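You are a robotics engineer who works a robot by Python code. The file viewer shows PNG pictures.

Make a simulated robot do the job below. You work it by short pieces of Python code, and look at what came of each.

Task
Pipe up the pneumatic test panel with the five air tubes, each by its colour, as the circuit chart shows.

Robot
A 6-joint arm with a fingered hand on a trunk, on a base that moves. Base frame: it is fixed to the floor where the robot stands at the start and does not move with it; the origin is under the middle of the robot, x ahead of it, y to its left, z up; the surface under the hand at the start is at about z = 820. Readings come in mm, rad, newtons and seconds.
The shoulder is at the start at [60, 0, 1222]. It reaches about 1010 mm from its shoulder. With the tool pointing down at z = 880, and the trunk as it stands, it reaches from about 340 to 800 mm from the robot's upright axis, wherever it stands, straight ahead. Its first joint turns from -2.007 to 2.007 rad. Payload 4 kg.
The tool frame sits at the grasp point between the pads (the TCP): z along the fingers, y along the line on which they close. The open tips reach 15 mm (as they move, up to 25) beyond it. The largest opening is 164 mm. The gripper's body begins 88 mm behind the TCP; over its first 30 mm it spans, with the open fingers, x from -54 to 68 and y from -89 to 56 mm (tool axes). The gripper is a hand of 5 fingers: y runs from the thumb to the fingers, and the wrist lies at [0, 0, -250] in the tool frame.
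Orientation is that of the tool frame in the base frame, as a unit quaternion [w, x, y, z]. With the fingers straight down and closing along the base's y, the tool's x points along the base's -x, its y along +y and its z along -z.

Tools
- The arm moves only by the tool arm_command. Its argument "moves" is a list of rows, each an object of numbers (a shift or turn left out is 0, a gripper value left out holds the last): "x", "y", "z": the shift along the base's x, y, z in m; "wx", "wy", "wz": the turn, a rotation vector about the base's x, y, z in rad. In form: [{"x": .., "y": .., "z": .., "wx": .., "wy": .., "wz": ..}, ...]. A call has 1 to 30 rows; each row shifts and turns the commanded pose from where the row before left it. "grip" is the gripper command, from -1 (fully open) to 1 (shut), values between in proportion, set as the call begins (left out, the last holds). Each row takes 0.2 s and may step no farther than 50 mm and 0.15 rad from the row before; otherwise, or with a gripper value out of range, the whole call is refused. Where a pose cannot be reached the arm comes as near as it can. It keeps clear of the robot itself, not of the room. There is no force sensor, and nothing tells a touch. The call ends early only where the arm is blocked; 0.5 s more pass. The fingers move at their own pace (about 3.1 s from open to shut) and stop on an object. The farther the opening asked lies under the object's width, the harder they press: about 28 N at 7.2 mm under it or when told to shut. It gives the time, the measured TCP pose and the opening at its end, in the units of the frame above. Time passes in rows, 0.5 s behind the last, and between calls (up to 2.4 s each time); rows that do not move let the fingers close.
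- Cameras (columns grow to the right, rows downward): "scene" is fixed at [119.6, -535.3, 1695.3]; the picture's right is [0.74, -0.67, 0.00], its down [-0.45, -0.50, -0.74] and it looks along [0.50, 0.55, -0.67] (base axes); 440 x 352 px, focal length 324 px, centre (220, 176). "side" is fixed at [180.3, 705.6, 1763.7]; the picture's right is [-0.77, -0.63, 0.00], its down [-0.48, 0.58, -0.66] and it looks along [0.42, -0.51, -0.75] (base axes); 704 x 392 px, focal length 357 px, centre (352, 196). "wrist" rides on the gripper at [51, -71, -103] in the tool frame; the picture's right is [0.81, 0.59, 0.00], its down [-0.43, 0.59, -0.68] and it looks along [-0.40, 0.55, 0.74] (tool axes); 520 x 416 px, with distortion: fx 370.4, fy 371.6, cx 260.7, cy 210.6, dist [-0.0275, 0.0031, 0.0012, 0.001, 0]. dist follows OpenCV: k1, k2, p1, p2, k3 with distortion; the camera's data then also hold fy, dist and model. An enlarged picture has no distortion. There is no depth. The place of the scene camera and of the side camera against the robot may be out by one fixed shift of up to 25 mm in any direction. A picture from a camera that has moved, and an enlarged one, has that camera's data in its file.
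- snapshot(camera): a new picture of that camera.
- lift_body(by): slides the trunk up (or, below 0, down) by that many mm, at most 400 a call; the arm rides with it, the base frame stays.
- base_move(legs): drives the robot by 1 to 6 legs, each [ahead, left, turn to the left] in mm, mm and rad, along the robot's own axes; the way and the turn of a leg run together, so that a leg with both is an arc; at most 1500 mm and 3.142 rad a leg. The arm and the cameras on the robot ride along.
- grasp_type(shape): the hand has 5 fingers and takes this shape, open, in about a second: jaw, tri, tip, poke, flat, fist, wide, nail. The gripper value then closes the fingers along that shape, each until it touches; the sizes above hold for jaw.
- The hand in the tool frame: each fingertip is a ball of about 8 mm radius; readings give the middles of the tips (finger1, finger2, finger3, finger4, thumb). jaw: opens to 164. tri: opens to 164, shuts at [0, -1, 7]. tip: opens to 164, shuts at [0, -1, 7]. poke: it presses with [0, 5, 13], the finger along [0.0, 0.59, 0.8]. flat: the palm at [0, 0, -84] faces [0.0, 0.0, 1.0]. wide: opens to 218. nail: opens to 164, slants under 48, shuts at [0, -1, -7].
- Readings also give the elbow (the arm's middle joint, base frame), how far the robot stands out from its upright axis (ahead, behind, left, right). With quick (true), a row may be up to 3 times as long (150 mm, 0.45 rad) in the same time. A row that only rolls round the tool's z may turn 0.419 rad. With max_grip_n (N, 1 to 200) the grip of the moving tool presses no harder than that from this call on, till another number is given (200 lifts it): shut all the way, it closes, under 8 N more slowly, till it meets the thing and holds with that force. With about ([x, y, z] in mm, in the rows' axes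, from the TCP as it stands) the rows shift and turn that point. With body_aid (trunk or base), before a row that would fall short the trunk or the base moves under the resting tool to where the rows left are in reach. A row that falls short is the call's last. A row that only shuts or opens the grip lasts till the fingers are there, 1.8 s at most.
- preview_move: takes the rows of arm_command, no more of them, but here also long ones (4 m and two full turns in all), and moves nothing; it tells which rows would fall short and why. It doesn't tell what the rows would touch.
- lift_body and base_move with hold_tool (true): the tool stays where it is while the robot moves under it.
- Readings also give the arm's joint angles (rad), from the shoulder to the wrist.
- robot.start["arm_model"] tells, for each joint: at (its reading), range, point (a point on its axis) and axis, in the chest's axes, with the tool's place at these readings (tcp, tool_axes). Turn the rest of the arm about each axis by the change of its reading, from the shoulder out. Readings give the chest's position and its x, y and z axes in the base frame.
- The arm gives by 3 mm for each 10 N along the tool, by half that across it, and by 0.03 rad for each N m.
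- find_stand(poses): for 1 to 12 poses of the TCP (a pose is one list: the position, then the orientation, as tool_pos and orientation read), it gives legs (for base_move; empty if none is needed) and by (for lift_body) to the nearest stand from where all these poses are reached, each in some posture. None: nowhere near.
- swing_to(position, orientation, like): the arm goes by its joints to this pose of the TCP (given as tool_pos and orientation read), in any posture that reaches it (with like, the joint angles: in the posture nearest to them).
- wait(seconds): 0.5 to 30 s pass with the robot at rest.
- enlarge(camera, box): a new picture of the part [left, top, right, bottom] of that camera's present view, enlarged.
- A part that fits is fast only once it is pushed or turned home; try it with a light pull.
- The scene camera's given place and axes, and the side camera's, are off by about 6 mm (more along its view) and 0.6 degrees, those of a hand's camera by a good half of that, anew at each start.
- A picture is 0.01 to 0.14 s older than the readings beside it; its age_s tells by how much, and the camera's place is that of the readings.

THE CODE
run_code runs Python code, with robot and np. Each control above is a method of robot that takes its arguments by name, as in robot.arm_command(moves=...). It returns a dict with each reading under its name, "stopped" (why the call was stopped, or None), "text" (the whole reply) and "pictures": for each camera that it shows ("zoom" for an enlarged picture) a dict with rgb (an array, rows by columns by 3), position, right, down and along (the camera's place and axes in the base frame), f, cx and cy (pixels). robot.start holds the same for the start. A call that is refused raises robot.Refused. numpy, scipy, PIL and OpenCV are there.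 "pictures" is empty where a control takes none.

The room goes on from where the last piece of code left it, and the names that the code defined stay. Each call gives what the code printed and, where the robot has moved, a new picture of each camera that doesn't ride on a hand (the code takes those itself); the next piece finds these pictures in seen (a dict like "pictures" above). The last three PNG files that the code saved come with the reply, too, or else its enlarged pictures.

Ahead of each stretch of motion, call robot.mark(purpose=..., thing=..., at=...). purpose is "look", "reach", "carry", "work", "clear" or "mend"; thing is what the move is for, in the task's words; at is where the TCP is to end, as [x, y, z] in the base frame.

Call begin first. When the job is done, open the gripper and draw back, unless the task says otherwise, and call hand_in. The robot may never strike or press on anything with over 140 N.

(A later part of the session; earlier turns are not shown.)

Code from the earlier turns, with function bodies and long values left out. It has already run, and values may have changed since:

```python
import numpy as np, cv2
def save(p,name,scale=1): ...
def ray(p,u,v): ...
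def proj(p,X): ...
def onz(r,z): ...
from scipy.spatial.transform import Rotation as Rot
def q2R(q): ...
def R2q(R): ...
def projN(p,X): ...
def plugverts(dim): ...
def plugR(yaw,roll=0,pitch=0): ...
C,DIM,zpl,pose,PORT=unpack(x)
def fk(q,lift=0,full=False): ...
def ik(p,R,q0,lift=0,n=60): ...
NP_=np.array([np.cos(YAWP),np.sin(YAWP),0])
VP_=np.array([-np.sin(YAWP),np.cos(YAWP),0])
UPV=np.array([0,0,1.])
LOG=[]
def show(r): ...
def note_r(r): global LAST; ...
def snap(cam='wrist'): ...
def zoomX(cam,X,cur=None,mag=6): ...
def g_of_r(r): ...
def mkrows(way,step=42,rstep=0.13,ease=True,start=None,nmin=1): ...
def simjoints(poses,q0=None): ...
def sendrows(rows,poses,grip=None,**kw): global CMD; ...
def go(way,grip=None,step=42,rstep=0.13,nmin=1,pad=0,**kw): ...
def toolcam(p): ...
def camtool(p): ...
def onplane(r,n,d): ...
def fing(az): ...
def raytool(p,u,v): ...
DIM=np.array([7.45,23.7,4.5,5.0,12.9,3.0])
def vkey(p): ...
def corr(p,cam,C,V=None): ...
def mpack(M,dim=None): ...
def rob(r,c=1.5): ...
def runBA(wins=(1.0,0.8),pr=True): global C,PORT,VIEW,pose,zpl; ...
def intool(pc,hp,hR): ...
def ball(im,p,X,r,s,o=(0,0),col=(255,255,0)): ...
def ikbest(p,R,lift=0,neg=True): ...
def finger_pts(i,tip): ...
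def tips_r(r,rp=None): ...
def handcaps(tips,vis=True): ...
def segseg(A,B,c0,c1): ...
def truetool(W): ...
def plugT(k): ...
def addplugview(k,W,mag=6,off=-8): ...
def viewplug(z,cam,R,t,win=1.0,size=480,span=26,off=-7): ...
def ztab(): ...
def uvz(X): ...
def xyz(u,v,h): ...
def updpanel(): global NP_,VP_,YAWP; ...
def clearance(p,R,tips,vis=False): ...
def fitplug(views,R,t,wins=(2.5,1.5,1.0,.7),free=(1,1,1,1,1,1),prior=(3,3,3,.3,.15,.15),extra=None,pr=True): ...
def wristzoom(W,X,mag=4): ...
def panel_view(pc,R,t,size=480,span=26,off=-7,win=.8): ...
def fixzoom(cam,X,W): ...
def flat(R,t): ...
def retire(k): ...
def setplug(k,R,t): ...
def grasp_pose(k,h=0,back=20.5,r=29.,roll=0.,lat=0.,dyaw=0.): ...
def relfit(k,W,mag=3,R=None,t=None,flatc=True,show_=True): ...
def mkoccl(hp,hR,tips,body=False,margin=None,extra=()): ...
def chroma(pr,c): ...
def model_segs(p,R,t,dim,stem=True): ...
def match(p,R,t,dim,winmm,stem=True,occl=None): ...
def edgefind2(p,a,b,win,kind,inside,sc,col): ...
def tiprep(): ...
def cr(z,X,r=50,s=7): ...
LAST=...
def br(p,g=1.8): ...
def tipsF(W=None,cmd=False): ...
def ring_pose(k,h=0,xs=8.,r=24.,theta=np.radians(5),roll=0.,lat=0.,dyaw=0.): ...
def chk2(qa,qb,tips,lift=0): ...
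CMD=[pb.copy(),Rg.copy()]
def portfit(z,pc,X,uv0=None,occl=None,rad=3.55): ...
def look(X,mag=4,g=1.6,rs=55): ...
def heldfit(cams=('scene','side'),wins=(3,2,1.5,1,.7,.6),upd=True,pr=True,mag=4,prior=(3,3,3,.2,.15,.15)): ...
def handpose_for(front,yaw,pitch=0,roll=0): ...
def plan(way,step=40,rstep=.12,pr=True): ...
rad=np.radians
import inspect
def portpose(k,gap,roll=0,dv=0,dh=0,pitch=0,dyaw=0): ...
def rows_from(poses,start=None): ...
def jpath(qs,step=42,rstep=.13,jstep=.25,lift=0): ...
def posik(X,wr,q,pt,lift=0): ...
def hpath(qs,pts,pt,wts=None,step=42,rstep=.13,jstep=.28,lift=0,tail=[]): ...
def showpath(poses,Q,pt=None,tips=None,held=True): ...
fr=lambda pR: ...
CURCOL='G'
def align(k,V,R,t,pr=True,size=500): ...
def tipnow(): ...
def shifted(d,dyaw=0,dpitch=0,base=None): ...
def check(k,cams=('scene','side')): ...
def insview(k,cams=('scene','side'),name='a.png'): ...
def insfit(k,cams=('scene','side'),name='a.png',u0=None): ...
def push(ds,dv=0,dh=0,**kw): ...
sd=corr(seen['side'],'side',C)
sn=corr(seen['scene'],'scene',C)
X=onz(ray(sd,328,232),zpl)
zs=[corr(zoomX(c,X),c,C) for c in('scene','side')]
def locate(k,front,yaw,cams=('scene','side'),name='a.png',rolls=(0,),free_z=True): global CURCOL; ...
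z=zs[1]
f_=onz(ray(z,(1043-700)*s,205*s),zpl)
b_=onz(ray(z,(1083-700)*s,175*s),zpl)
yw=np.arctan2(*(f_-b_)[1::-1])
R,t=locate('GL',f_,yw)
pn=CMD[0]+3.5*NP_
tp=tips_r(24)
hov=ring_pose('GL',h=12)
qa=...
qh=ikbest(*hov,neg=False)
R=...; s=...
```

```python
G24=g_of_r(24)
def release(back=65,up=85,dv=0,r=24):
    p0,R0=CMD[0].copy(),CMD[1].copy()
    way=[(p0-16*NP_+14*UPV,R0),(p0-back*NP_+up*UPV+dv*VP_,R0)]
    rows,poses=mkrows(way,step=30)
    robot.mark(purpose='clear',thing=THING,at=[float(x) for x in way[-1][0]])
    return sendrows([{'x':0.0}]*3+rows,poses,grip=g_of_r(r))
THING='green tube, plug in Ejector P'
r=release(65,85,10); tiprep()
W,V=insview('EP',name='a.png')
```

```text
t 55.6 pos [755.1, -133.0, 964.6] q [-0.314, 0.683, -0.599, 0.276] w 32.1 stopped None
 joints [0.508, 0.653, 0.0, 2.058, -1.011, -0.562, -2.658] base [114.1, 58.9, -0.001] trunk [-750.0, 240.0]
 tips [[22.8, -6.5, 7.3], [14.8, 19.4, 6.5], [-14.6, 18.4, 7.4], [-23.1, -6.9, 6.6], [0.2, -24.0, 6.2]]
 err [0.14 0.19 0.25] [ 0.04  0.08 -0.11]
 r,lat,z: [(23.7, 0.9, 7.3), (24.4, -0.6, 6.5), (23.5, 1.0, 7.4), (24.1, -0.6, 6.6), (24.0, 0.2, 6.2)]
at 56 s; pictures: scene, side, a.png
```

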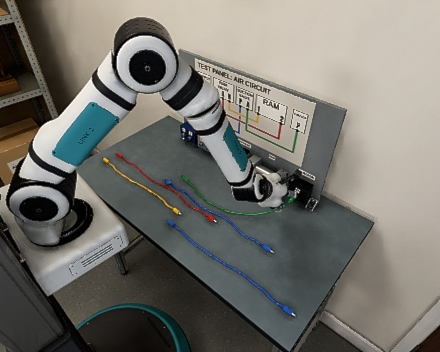

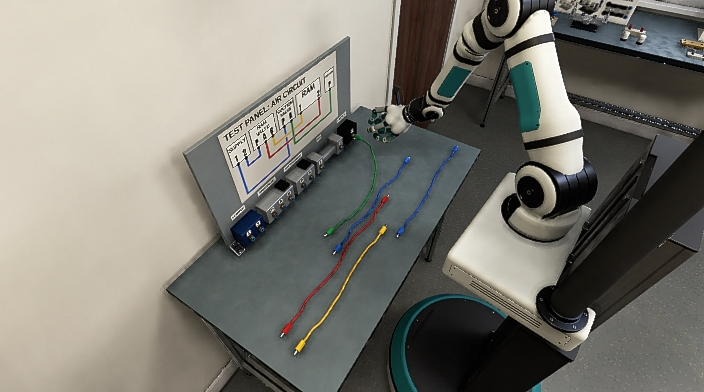

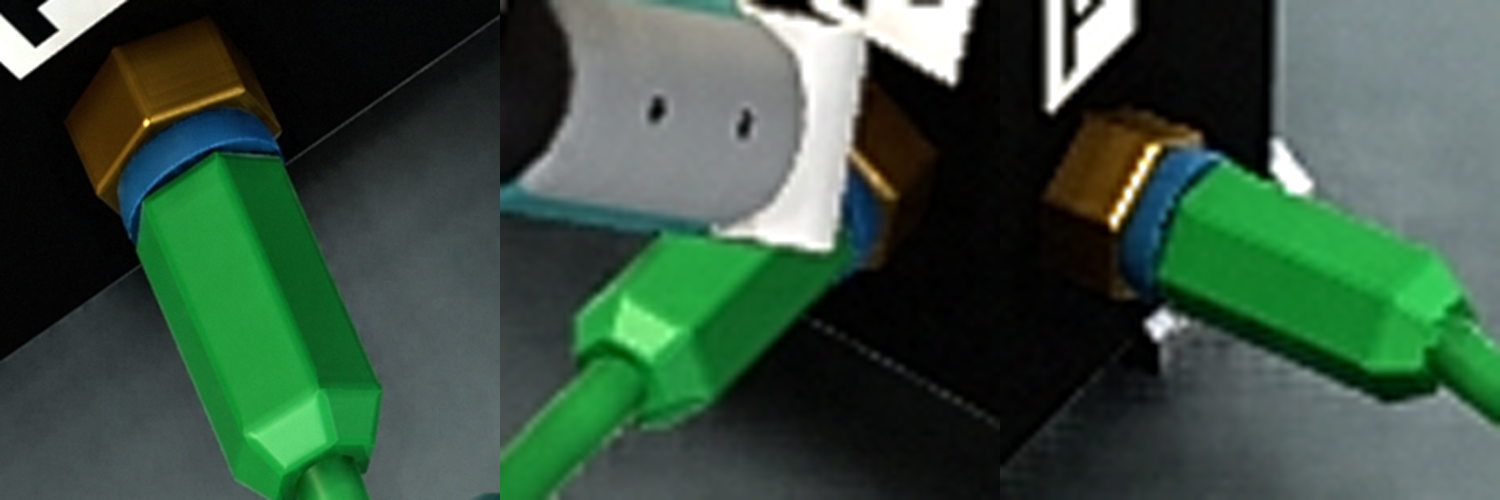

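```python
R,t=locate('GL',plugT('GL')[1],pose['GL'][2]); setplug('GL',R,t)
def swing(tg,q):
    global CMD
    r=robot.swing_to(position=[float(x) for x in tg[0]],orientation=[float(x) for x in R2q(tg[1])],like=[float(x) for x in q]); note_r(r)
    if r['stopped']: print(r['text'])
    CMD=[np.array(tg[0],float),tg[1].copy()]; print(' err',np.array(r['tool_pos'])-CMD[0],np.degrees(Rot.from_matrix(q2R(r['orientation'])@CMD[1].T).as_rotvec())); return r
print(R2q(CMD[1]),LAST['orientation'])
tg=ring_pose('GL',h=42); qh=ikbest(*tg,neg=False); print(qh,chk2(np.array(LAST['joint angles']),qh,tips_r(24)))
robot.mark(purpose='reach',thing='green tube, free plug',at=[float(x) for x in ring_pose('GL',0)[0]])
r=swing(tg,qh); print(r['text'][:400])
W=snap(); Rw,tw=relfit('GL',W); print(tw-plugT('GL')[1],Rot.from_matrix(Rw).as_euler('ZYX',degrees=True)); save(W,'b.png',2)
```

```text
fit cost 5.5 n [24, 28] shift [0.06 0.22 0.55] [-0.29  1.04 -0.36]
GL front [653.56 251.53 826.21] uvz [-151.8   405.85    6.95] ypr [84.91  1.05 -4.19]
[-0.31446213364458814, 0.6834364226710923, -0.5980314494652498, 0.27638127310063165] [-0.314, 0.683, -0.599, 0.276]
[-0.31  0.73  0.    1.88  0.17  0.5   1.82] (51.7, 44.1, 56, 0)
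t 62.5 pos [652.1, 235.3, 880.1] q [-0.044, 0.998, -0.044, 0.002] w 32.1 stopped None
 joints [-0.309, 0.724, 0.0, 1.89, 0.168, 0.496, 1.824] base [114.1, 58.9, -0.001] trunk [-750.0, 240.0]
 tips [[22.8, -6.5, 7.3], [14.8, 19.4, 6.5], [-14.6, 18.4, 7.4], [-23.1, -6.9, 6.6], [0.2, -24.0, 6.2]]
 err [ 0.    0.23 -0.33] [ 0.05 -0.01  0.04]
t: 62.5
tool_pos: [652.1, 235.3, 880.1]
orientation: [-0.044, 0.998, -0.044, 0.002]
grip_width: 32.1
shape: jaw
fingertips: [[22.8, -6.5, 7.3], [14.8, 19.4, 6.5], [-14.6, 18.4, 7.4], [-23.1, -6.9, 6.6], [0.2, -24.0, 6.2]]
joint angles: [-0.309, 0.724, 0.0, 1.89, 0.168, 0.496, 1.824]
elbow: [422.4, 140.4, 1459.7]
trunk travel left (down, up): [-750.0, 240.0]
robot x, y, heading: [114.1, 58.9, -0.00
fit cost 25.0 n [23] shift [-0.64  2.93  0.32] [ 1.09  0.34 -5.75]
[-1.5  -0.58  0.11] [79.15 -0.02 -3.1 ]
at 62 s; pictures: scene, side, a.png, b.png
```

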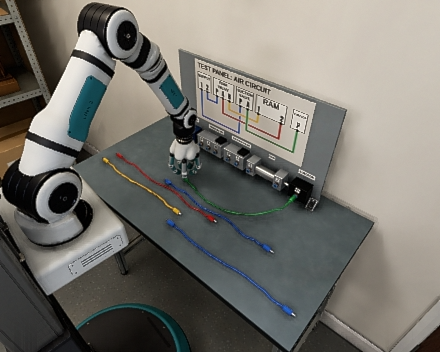

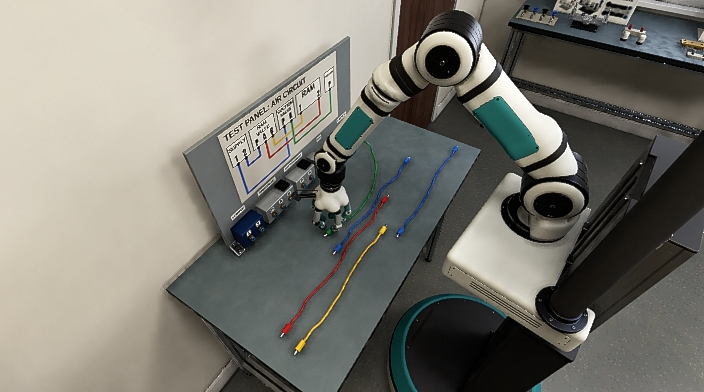

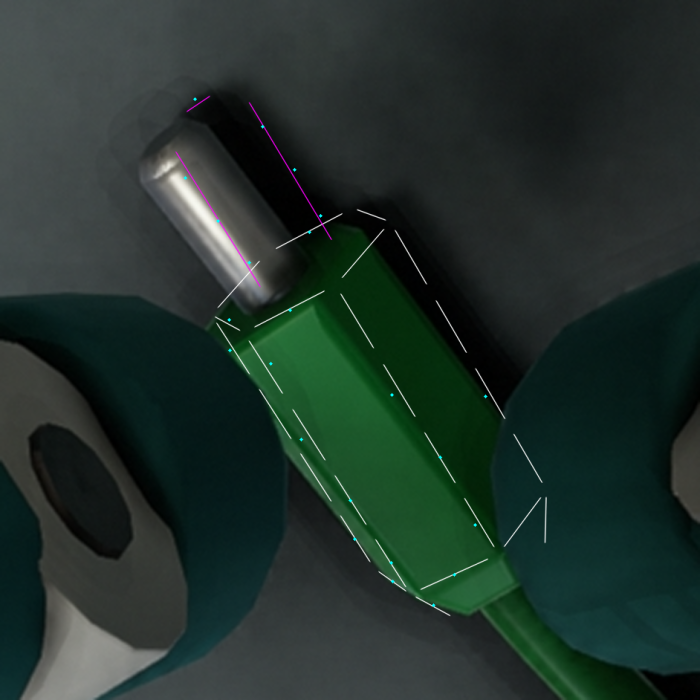

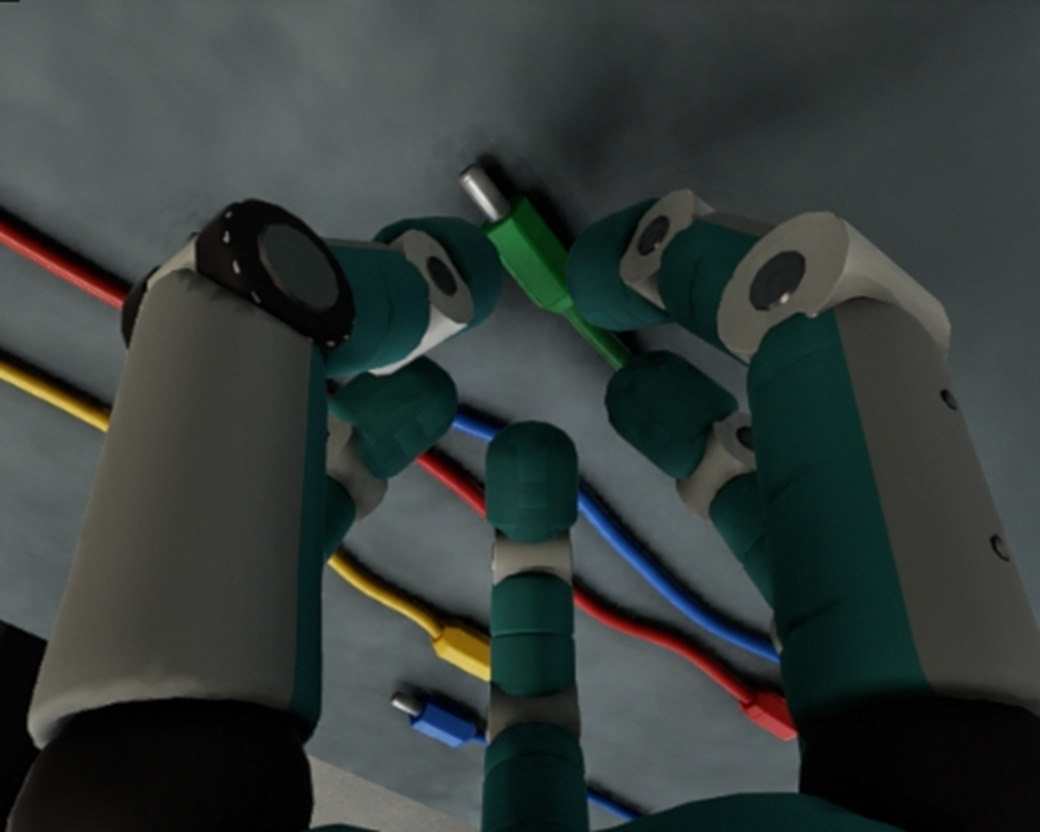

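```python
zw=wristzoom(W,plugT('GL')[1]-8*plugT('GL')[0][:,0],3); zs=fixzoom('side',plugT('GL')[1],W); zc=fixzoom('scene',plugT('GL')[1],W)
R,t=plugT('GL'); save(np.hstack([br(panel_view(z,R,t,500),1.4) for z in (zw,zs,zc)]),'a.png')
print(camtool(W)[0]-CMD[0],C)
```

```text
[-1.79  0.15 -0.08] {'scene': array([ 0.21,  2.66, -3.41, -0.  ,  0.01, -0.  ]), 'side': array([ 0.23, 10.04,  3.98,  0.  ,  0.  ,  0.  ]), 'wrist': array([-3.16, -0.59, -4.25, -0.  ,  0.  ,  0.  ])}
at 62 s; pictures: a.png
```

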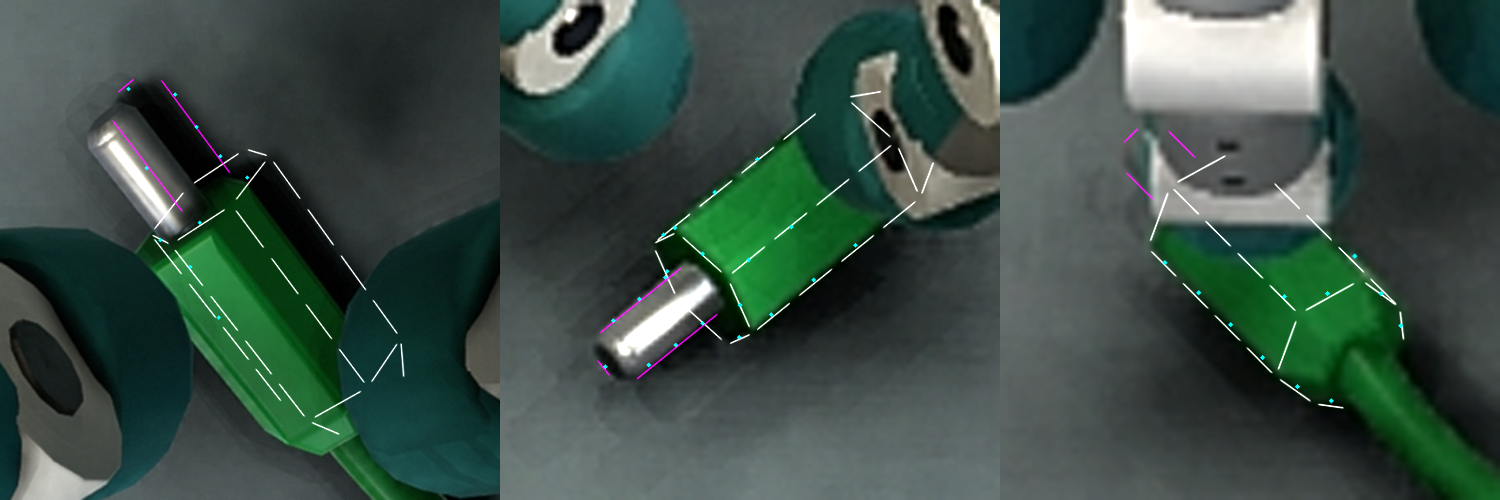

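```python
def coarse(z,R,t,rng=7.):
    """shift (in the table plane) that best lays the body's outline on the plug's colour"""
    m=np.clip((chroma(z['rgb'].astype(np.float32),CURCOL)-.2)/.15,0,1).astype(np.float32)
    sc=z['f']/np.linalg.norm(t-z['position']); P=projN(z,plugverts(DIM)@R.T+t); T=np.zeros(m.shape,np.uint8); cv2.fillConvexPoly(T,cv2.convexHull(P.astype(np.int32)),1)
    k=max(1,int(1.5*sc)); O=cv2.dilate(T,cv2.getStructuringElement(cv2.MORPH_ELLIPSE,(2*k+1,2*k+1)))-T
    K=T.astype(np.float32)-O; n=int(rng*sc); S=cv2.matchTemplate(cv2.copyMakeBorder(m,n,n,n,n,0),K,cv2.TM_CCORR)
    i=np.unravel_index(S.argmax(),S.shape); return onz(ray(z,*(projN(z,t)+[i[1]-n,i[0]-n])),t[2])
def handfit(k,W=None,mag=3,name='a.png',pr=True):
    """resting plug in the tool frame, from the wrist view; returns it in the commanded frame"""
    W=W or snap(); R,t=plugT(k); z=wristzoom(W,t-8*R[:,0],mag); z['stem']=False; t=coarse(z,R,t); z0=t[2]
    ex=lambda R_,t_:np.array([(t_[2]-z0)/.8,R_[2,0]/.01])
    R,t=fitplug([z],R,t,wins=(1.5,1,.7,.6),extra=ex,prior=(2,2,2,.08,.1,.06),pr=pr); z['stem']=True
    if name: save(br(panel_view(z,R,t,600),1.4),name)
    hp,hR=camtool(W); Rc,tc=CMD[1]@hR.T@R,CMD[1]@hR.T@(t-hp)+CMD[0]
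    print(' vs fixed cams: as read',t-plugT(k)[1],'in commanded frame',tc-plugT(k)[1],'ypr',Rot.from_matrix(Rc).as_euler('ZYX',degrees=True),'was yaw',round(np.degrees(pose[k][2]),1))
    return Rc,tc
Rc,tc=handfit('GL',W)
```

```text
fit cost 6.7 n [16] shift [-0.02  0.04  0.6 ] [5.21 0.66 0.89]
 vs fixed cams: as read [-3.54 -0.51  0.42] in commanded frame [-1.86 -0.54  0.54] ypr [85.81  0.55  1.15] was yaw 84.9
at 62 s; pictures: a.png
```

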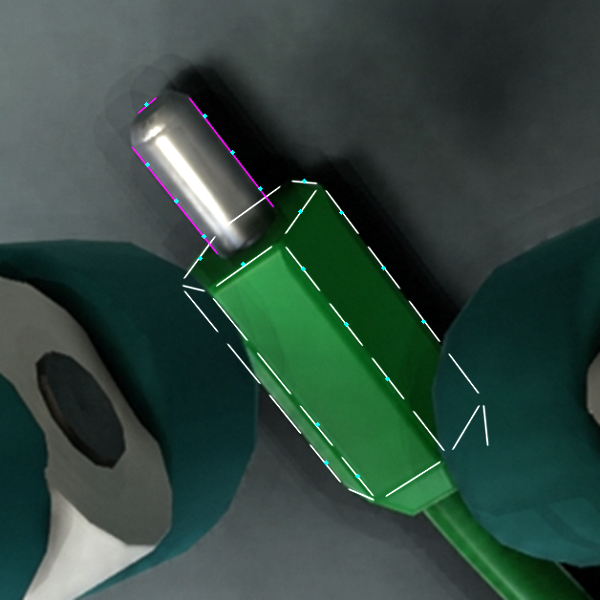

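```python
def aim(k,Rc,tc,**kw):
    old=pose[k].copy(); setplug(k,Rc,tc); out=ring_pose(k,**kw); pose[k]=old; return out
def tipsview(k,W,cams=('scene','side'),name='b.png',hp=None):
    R,t=plugT(k); ims=[]; p,Rr=hp or CMD
    for c in cams:
        z=fixzoom(c,t-8*R[:,0],W); im=cv2.resize(br(z,1.4),None,fx=3,fy=3,interpolation=cv2.INTER_CUBIC); sc=z['f']/np.linalg.norm(t-z['position'])
        for tp in np.array(LAST['fingertips']):
            u=projN(z,p+Rr@tp)*3; cv2.circle(im,(int(u[0]),int(u[1])),int(10.3*sc*3),(255,255,0),1); cv2.circle(im,(int(u[0]),int(u[1])),2,(255,255,0),-1)
        u,v=(projN(z,t-10*R[:,0]+[0,0,8])*3).astype(int); r=int(48*sc*3); im=cv2.copyMakeBorder(im,r,r,r,r,0); ims.append(cv2.resize(im[v:v+2*r,u:u+2*r],(700,700),interpolation=cv2.INTER_CUBIC))
    save(np.hstack(ims),name)
tg=aim('GL',Rc,tc,h=10)
r=go([tg],step=16)
W=snap(); Rc,tc=handfit('GL',W); tipsview('GL',W); save(W,'c.png',2)
```

```text
t 63.9 pos [650.9, 233.4, 849.5] q [-0.043, 0.998, -0.034, 0.001] w 32.1 stopped None
 joints [-0.307, 0.796, 0.0, 1.873, 0.183, 0.449, 1.785] base [114.1, 58.9, -0.001] trunk [-750.0, 240.0]
 tips [[22.8, -6.5, 7.3], [14.8, 19.4, 6.5], [-14.6, 18.4, 7.4], [-23.1, -6.9, 6.6], [0.2, -24.0, 6.2]]
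 err [ 0.4  -1.12  1.07] [-0.06  0.06  0.29]
fit cost 10.4 n [14] shift [ 0.14 -0.14  0.88] [-1.67  0.17 -0.87]
 vs fixed cams: as read [-1.39 -0.62  0.86] in commanded frame [-0.99 -0.26 -0.63] ypr [83.81 -0.09 -5.91] was yaw 84.9
at 64 s; pictures: scene, side, a.png, b.png, c.png
```

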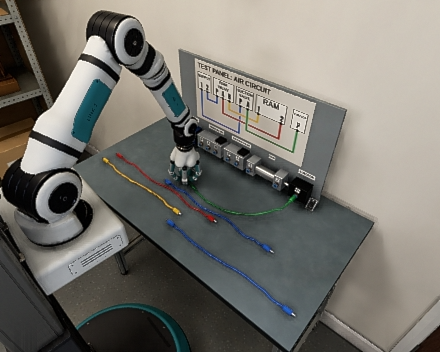

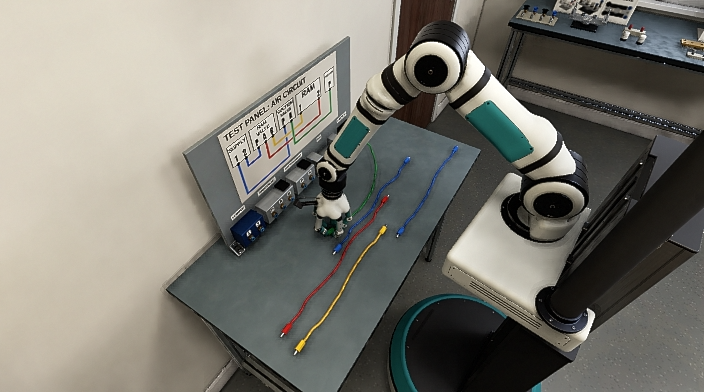

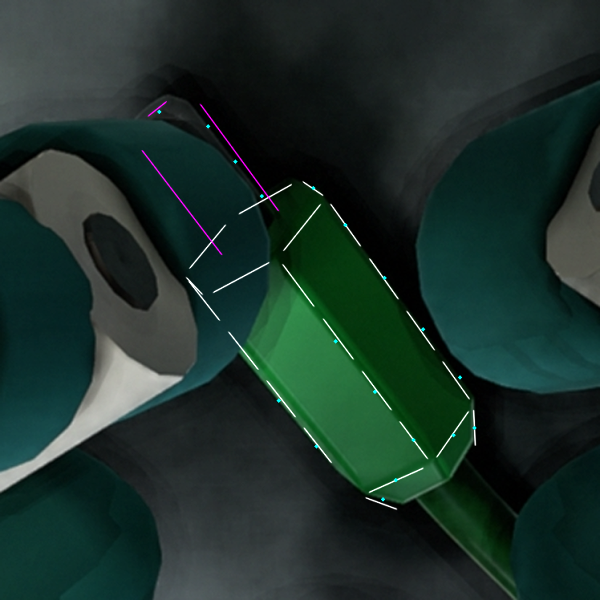

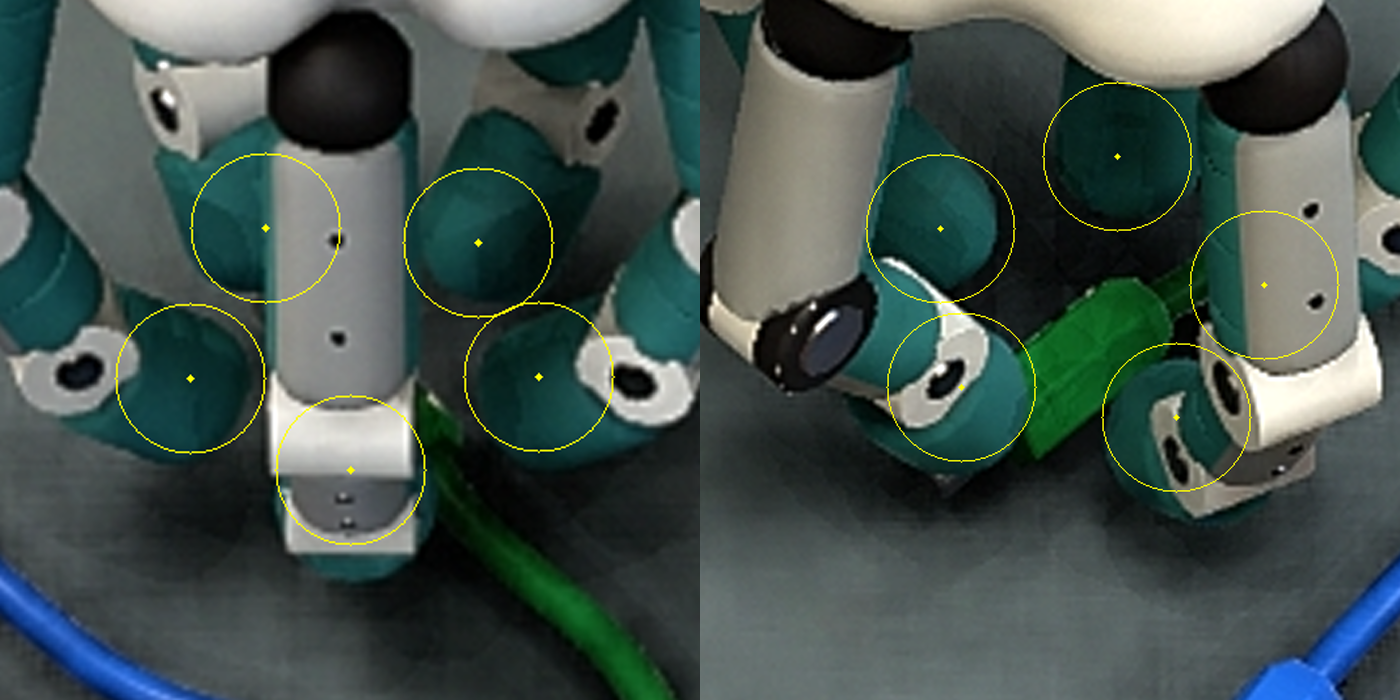

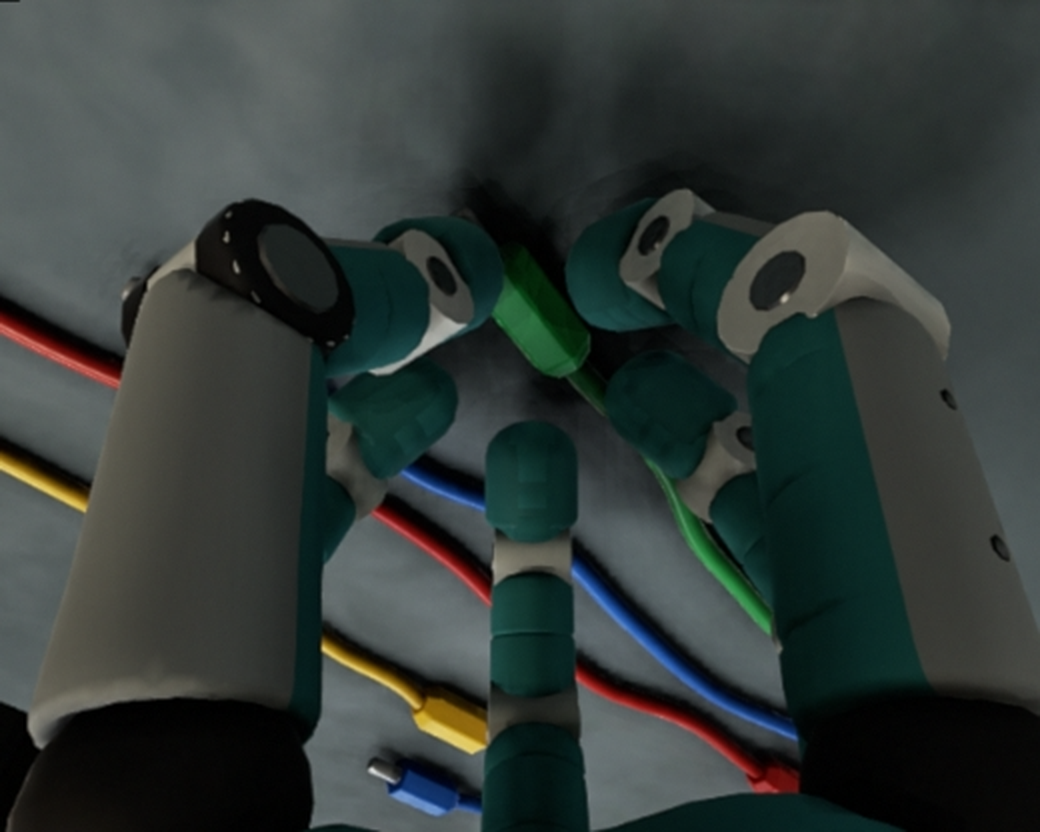

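```python
tc=plugT('GL')[1]+[-1.4,-.4,0]; Rc=plugR(rad(85))
tg=aim('GL',Rc,tc,h=-.7,xs=8.4)
r=go([tg],step=4,nmin=3); tiprep()
W=snap(); tipsview('GL',W); save(br(W,1.5),'c.png',2)
```

```text
t 64.9 pos [650.9, 236.0, 838.5] q [-0.045, 0.998, -0.043, 0.003] w 32.8 stopped None
 joints [-0.307, 0.819, 0.0, 1.866, 0.204, 0.426, 1.782] base [114.1, 59.0, -0.001] trunk [-750.0, 240.0]
 tips [[22.8, -6.5, 7.3], [14.8, 19.4, 6.5], [-14.6, 18.4, 7.4], [-23.1, -6.9, 6.6], [0.2, -24.0, 6.2]]
 err [0.15 0.93 0.77] [ 0.16 -0.14  0.06]
 r,lat,z: [(23.7, 0.9, 7.3), (24.4, -0.6, 6.5), (23.5, 1.0, 7.4), (24.1, -0.6, 6.6), (24.0, 0.2, 6.2)]
at 65 s; pictures: scene, side, b.png, c.png
```

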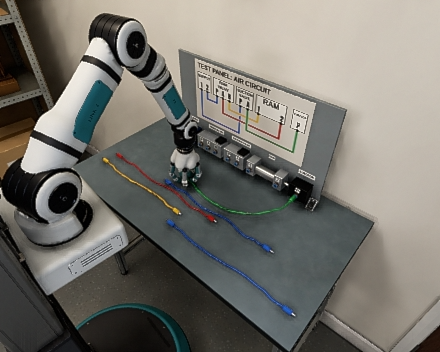

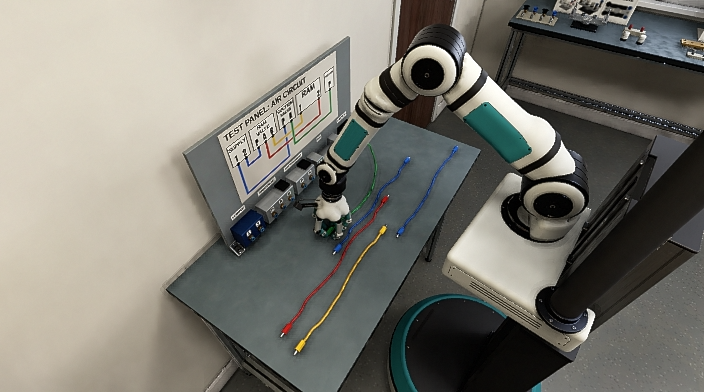

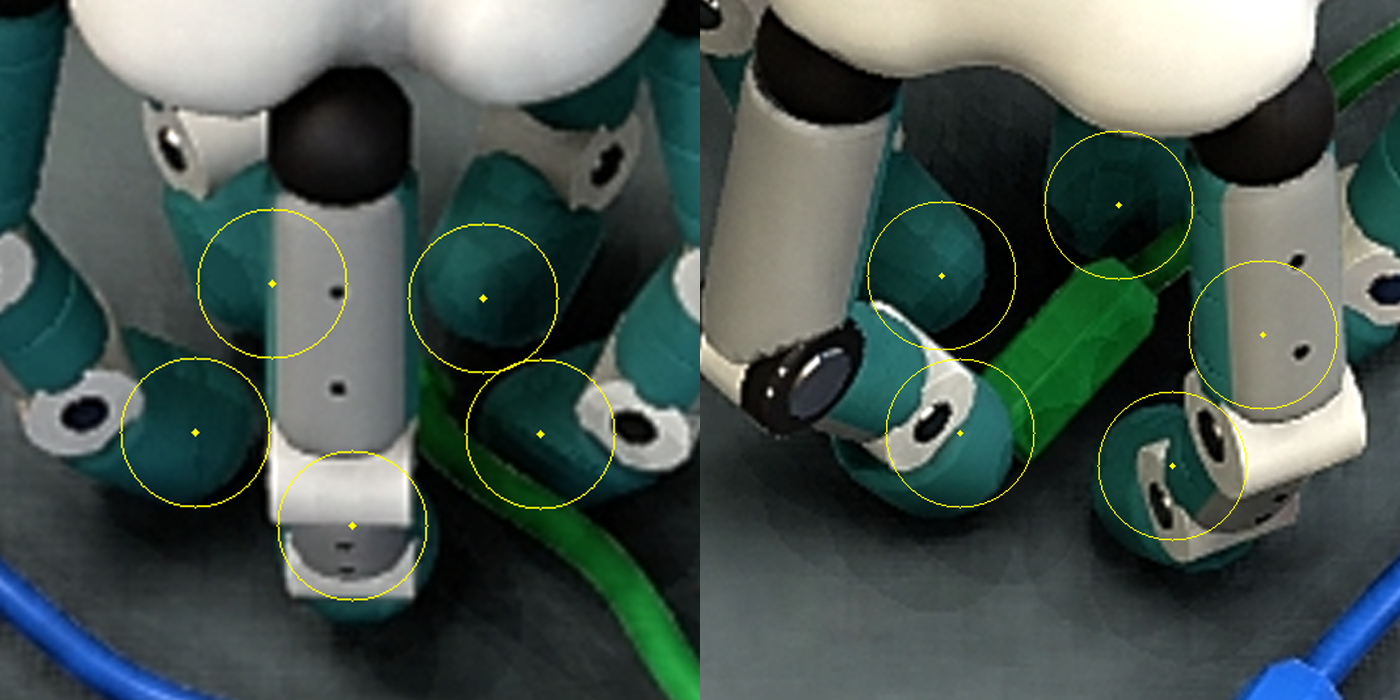

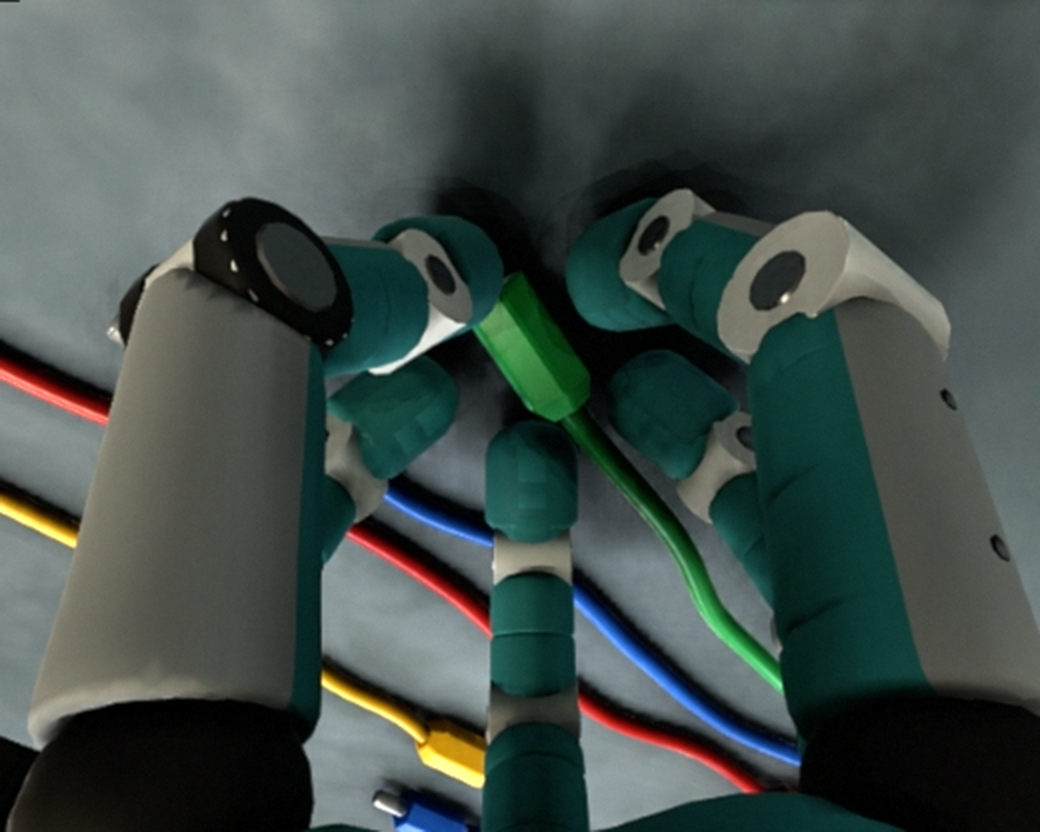

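```python
for l in LOG:
    if 33<l['t']<46: print(l['t'],l['tool_pos'],l['grip_width'],l['fingertips'])
robot.mark(purpose='reach',thing='green tube, free plug',at=[float(x) for x in CMD[0]])
r=sendrows([{'x':0.0}]*3,[CMD],grip=1,max_grip_n=4)
W=snap(); tipsview('GL',W); save(br(W,1.5),'c.png',2)
```

```text
34.4 [725.1, -82.5, 897.5] 42.1 [[28.3, -9.0, 7.3], [16.8, 23.9, 7.2], [-16.8, 24.2, 6.5], [-26.8, -9.3, 7.1], [-0.6, -28.2, 6.3]]
35.9 [795.8, -83.4, 850.0] 31.5 [[22.8, -7.1, 7.1], [14.3, 19.3, 7.7], [-14.3, 19.0, 7.1], [-22.7, -7.5, 6.8], [-0.7, -23.9, 7.0]]
37.0 [796.3, -82.6, 839.2] 32.2 [[22.8, -7.1, 7.1], [14.3, 19.3, 7.7], [-14.3, 19.0, 7.1], [-22.7, -7.5, 6.8], [0.0, -24.2, 6.1]]
38.5 [797.3, -82.1, 838.6] 22.9 [[15.0, -5.7, 7.2], [10.4, 13.2, 6.5], [-9.3, 11.5, 8.1], [-11.6, -3.5, 6.6], [-0.2, -25.7, 5.9]]
40.2 [796.5, -82.3, 847.3] 21.9 [[15.0, -5.7, 7.2], [10.6, 13.1, 6.5], [-9.3, 11.5, 8.1], [-11.6, -3.5, 6.6], [-0.3, -25.5, 6.9]]
41.7 [795.5, -81.4, 851.9] 20.6 [[11.1, -5.2, 5.4], [9.4, 8.3, 4.5], [-7.7, 6.3, 6.0], [-10.0, -5.2, 4.5], [0.5, -9.4, -0.5]]
42.8 [790.7, -83.2, 869.7] 20.6 [[11.1, -5.2, 5.4], [9.4, 8.3, 4.5], [-7.7, 6.3, 6.0], [-10.0, -5.2, 4.5], [0.5, -9.4, -0.5]]
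45.2 [606.4, -76.9, 1040.5] 20.6 [[11.1, -5.2, 5.4], [9.4, 8.3, 4.5], [-7.7, 6.3, 6.0], [-10.0, -5.2, 4.5], [0.5, -9.4, -0.5]]
t 66.7 pos [650.9, 235.1, 838.3] q [-0.043, 0.998, -0.043, 0.002] w 24.5 stopped None
 joints [-0.307, 0.82, 0.0, 1.859, 0.195, 0.433, 1.789] base [114.1, 58.9, -0.001] trunk [-750.0, 240.0]
 tips [[12.4, -4.7, 8.0], [10.0, 13.5, 7.4], [-10.0, 11.9, 7.0], [-12.9, -4.0, 6.3], [0.2, -24.0, 6.2]]
 err [0.15 0.03 0.57] [-0.07 -0.01  0.07]
at 67 s; pictures: scene, side, b.png, c.png
```

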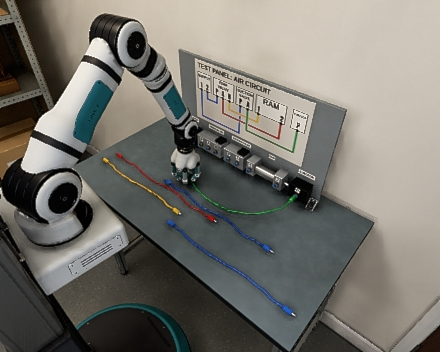

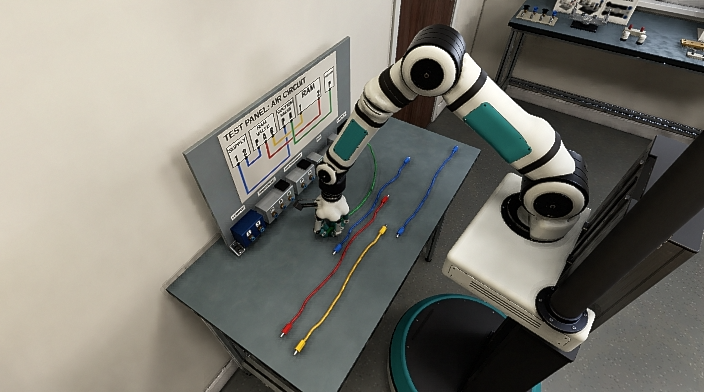

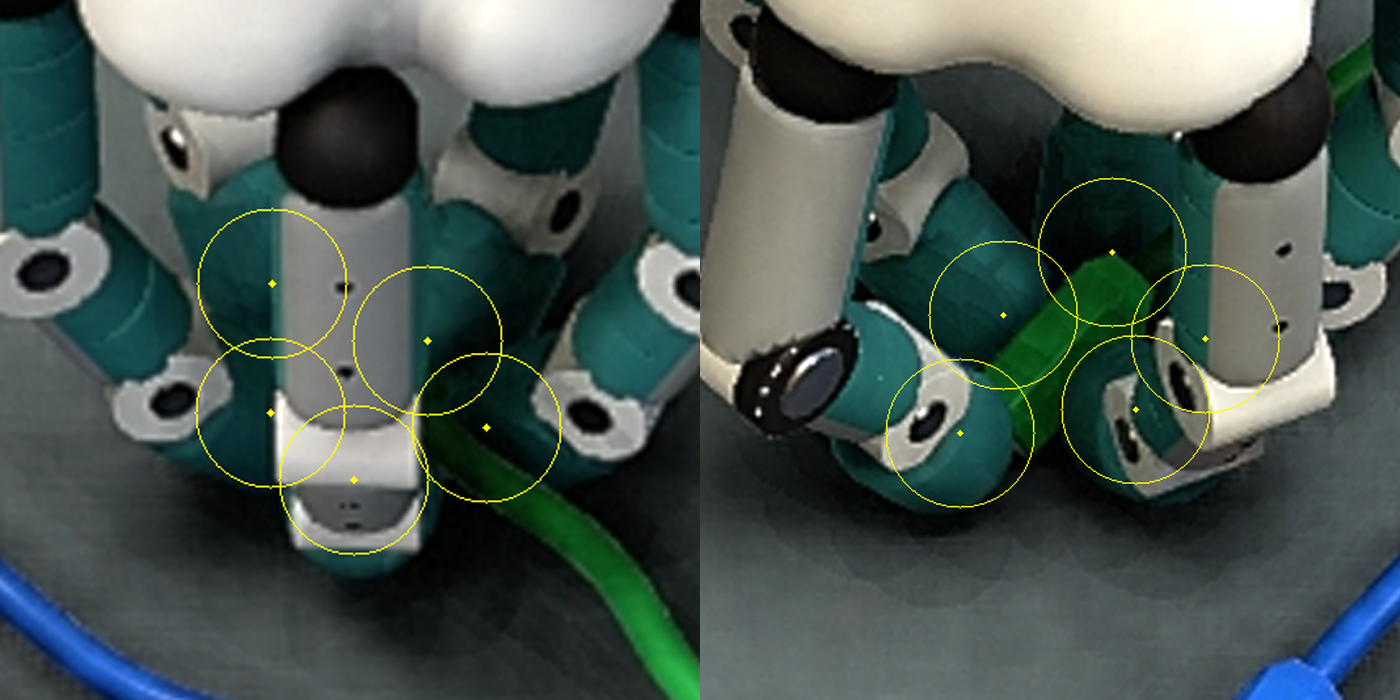

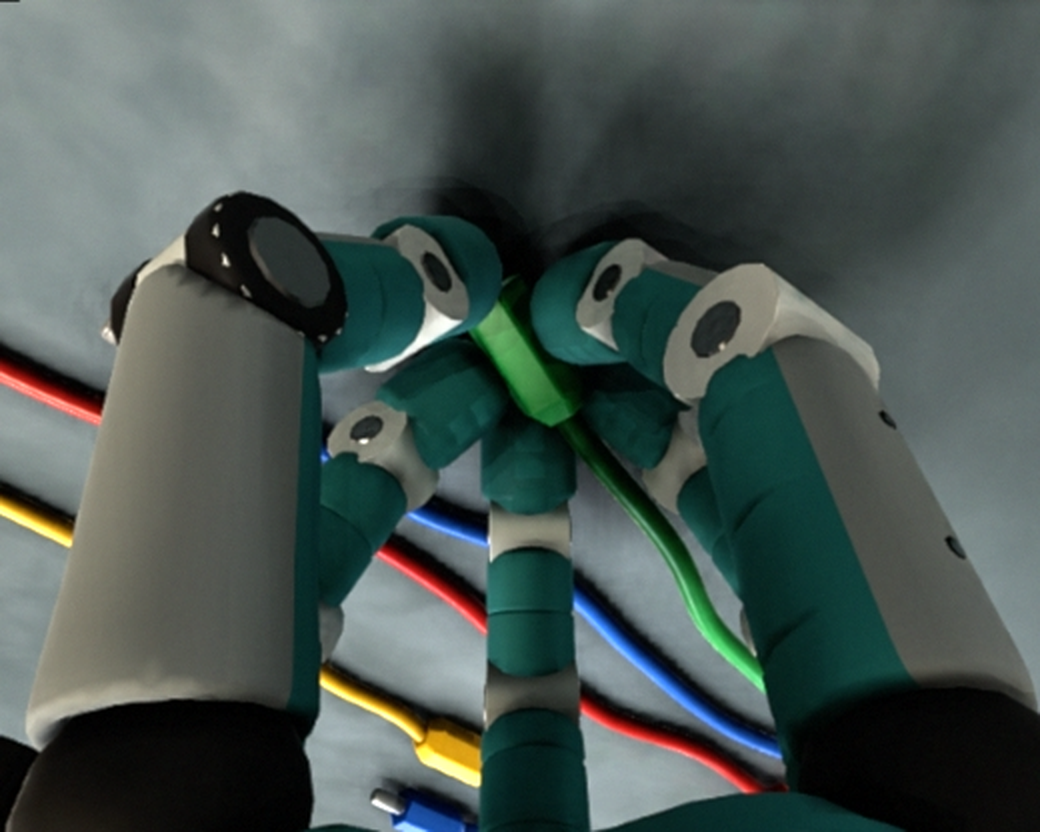

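```python
def vert(ds,pad=0,**kw):
    poses=[(CMD[0]+c*UPV,CMD[1]) for c in np.cumsum(ds)]
    return sendrows(rows_from(poses)+[{'x':0.0}]*pad,poses,**kw)
robot.mark(purpose='carry',thing='green tube, free plug',at=[float(x) for x in CMD[0]+15*UPV])
r=vert([1.5]*6)
W1=snap()
r=vert([2]*3,pad=2,grip=1,max_grip_n=200)
W=snap(); save(np.hstack([br(W1,1.5),br(W,1.5)]),'c.png',1.4); tipsview('GL',W)
```

```text
t 68.4 pos [651.1, 235.2, 846.0] q [-0.042, 0.998, -0.044, 0.001] w 22.5 stopped None
 joints [-0.307, 0.799, 0.0, 1.869, 0.185, 0.447, 1.801] base [114.1, 58.9, -0.001] trunk [-750.0, 240.0]
 tips [[11.3, -3.7, 7.4], [9.5, 11.6, 6.4], [-9.9, 10.1, 7.4], [-11.9, -4.6, 6.1], [-0.3, -21.7, 5.2]]
 err [ 0.35  0.13 -0.73] [-0.18  0.11 -0.04]
t 69.6 pos [650.6, 235.1, 852.3] q [-0.042, 0.998, -0.044, 0.001] w 19.5 stopped None
 joints [-0.309, 0.787, 0.0, 1.871, 0.182, 0.457, 1.806] base [114.1, 58.9, -0.001] trunk [-750.0, 240.0]
 tips [[10.2, -5.6, 6.4], [8.9, 8.2, 5.1], [-8.8, 6.9, 5.8], [-11.3, -5.5, 5.9], [-0.4, -12.3, -0.3]]
 err [-0.15  0.03 -0.43] [-0.18  0.11 -0.04]
at 70 s; pictures: scene, side, c.png, b.png
```

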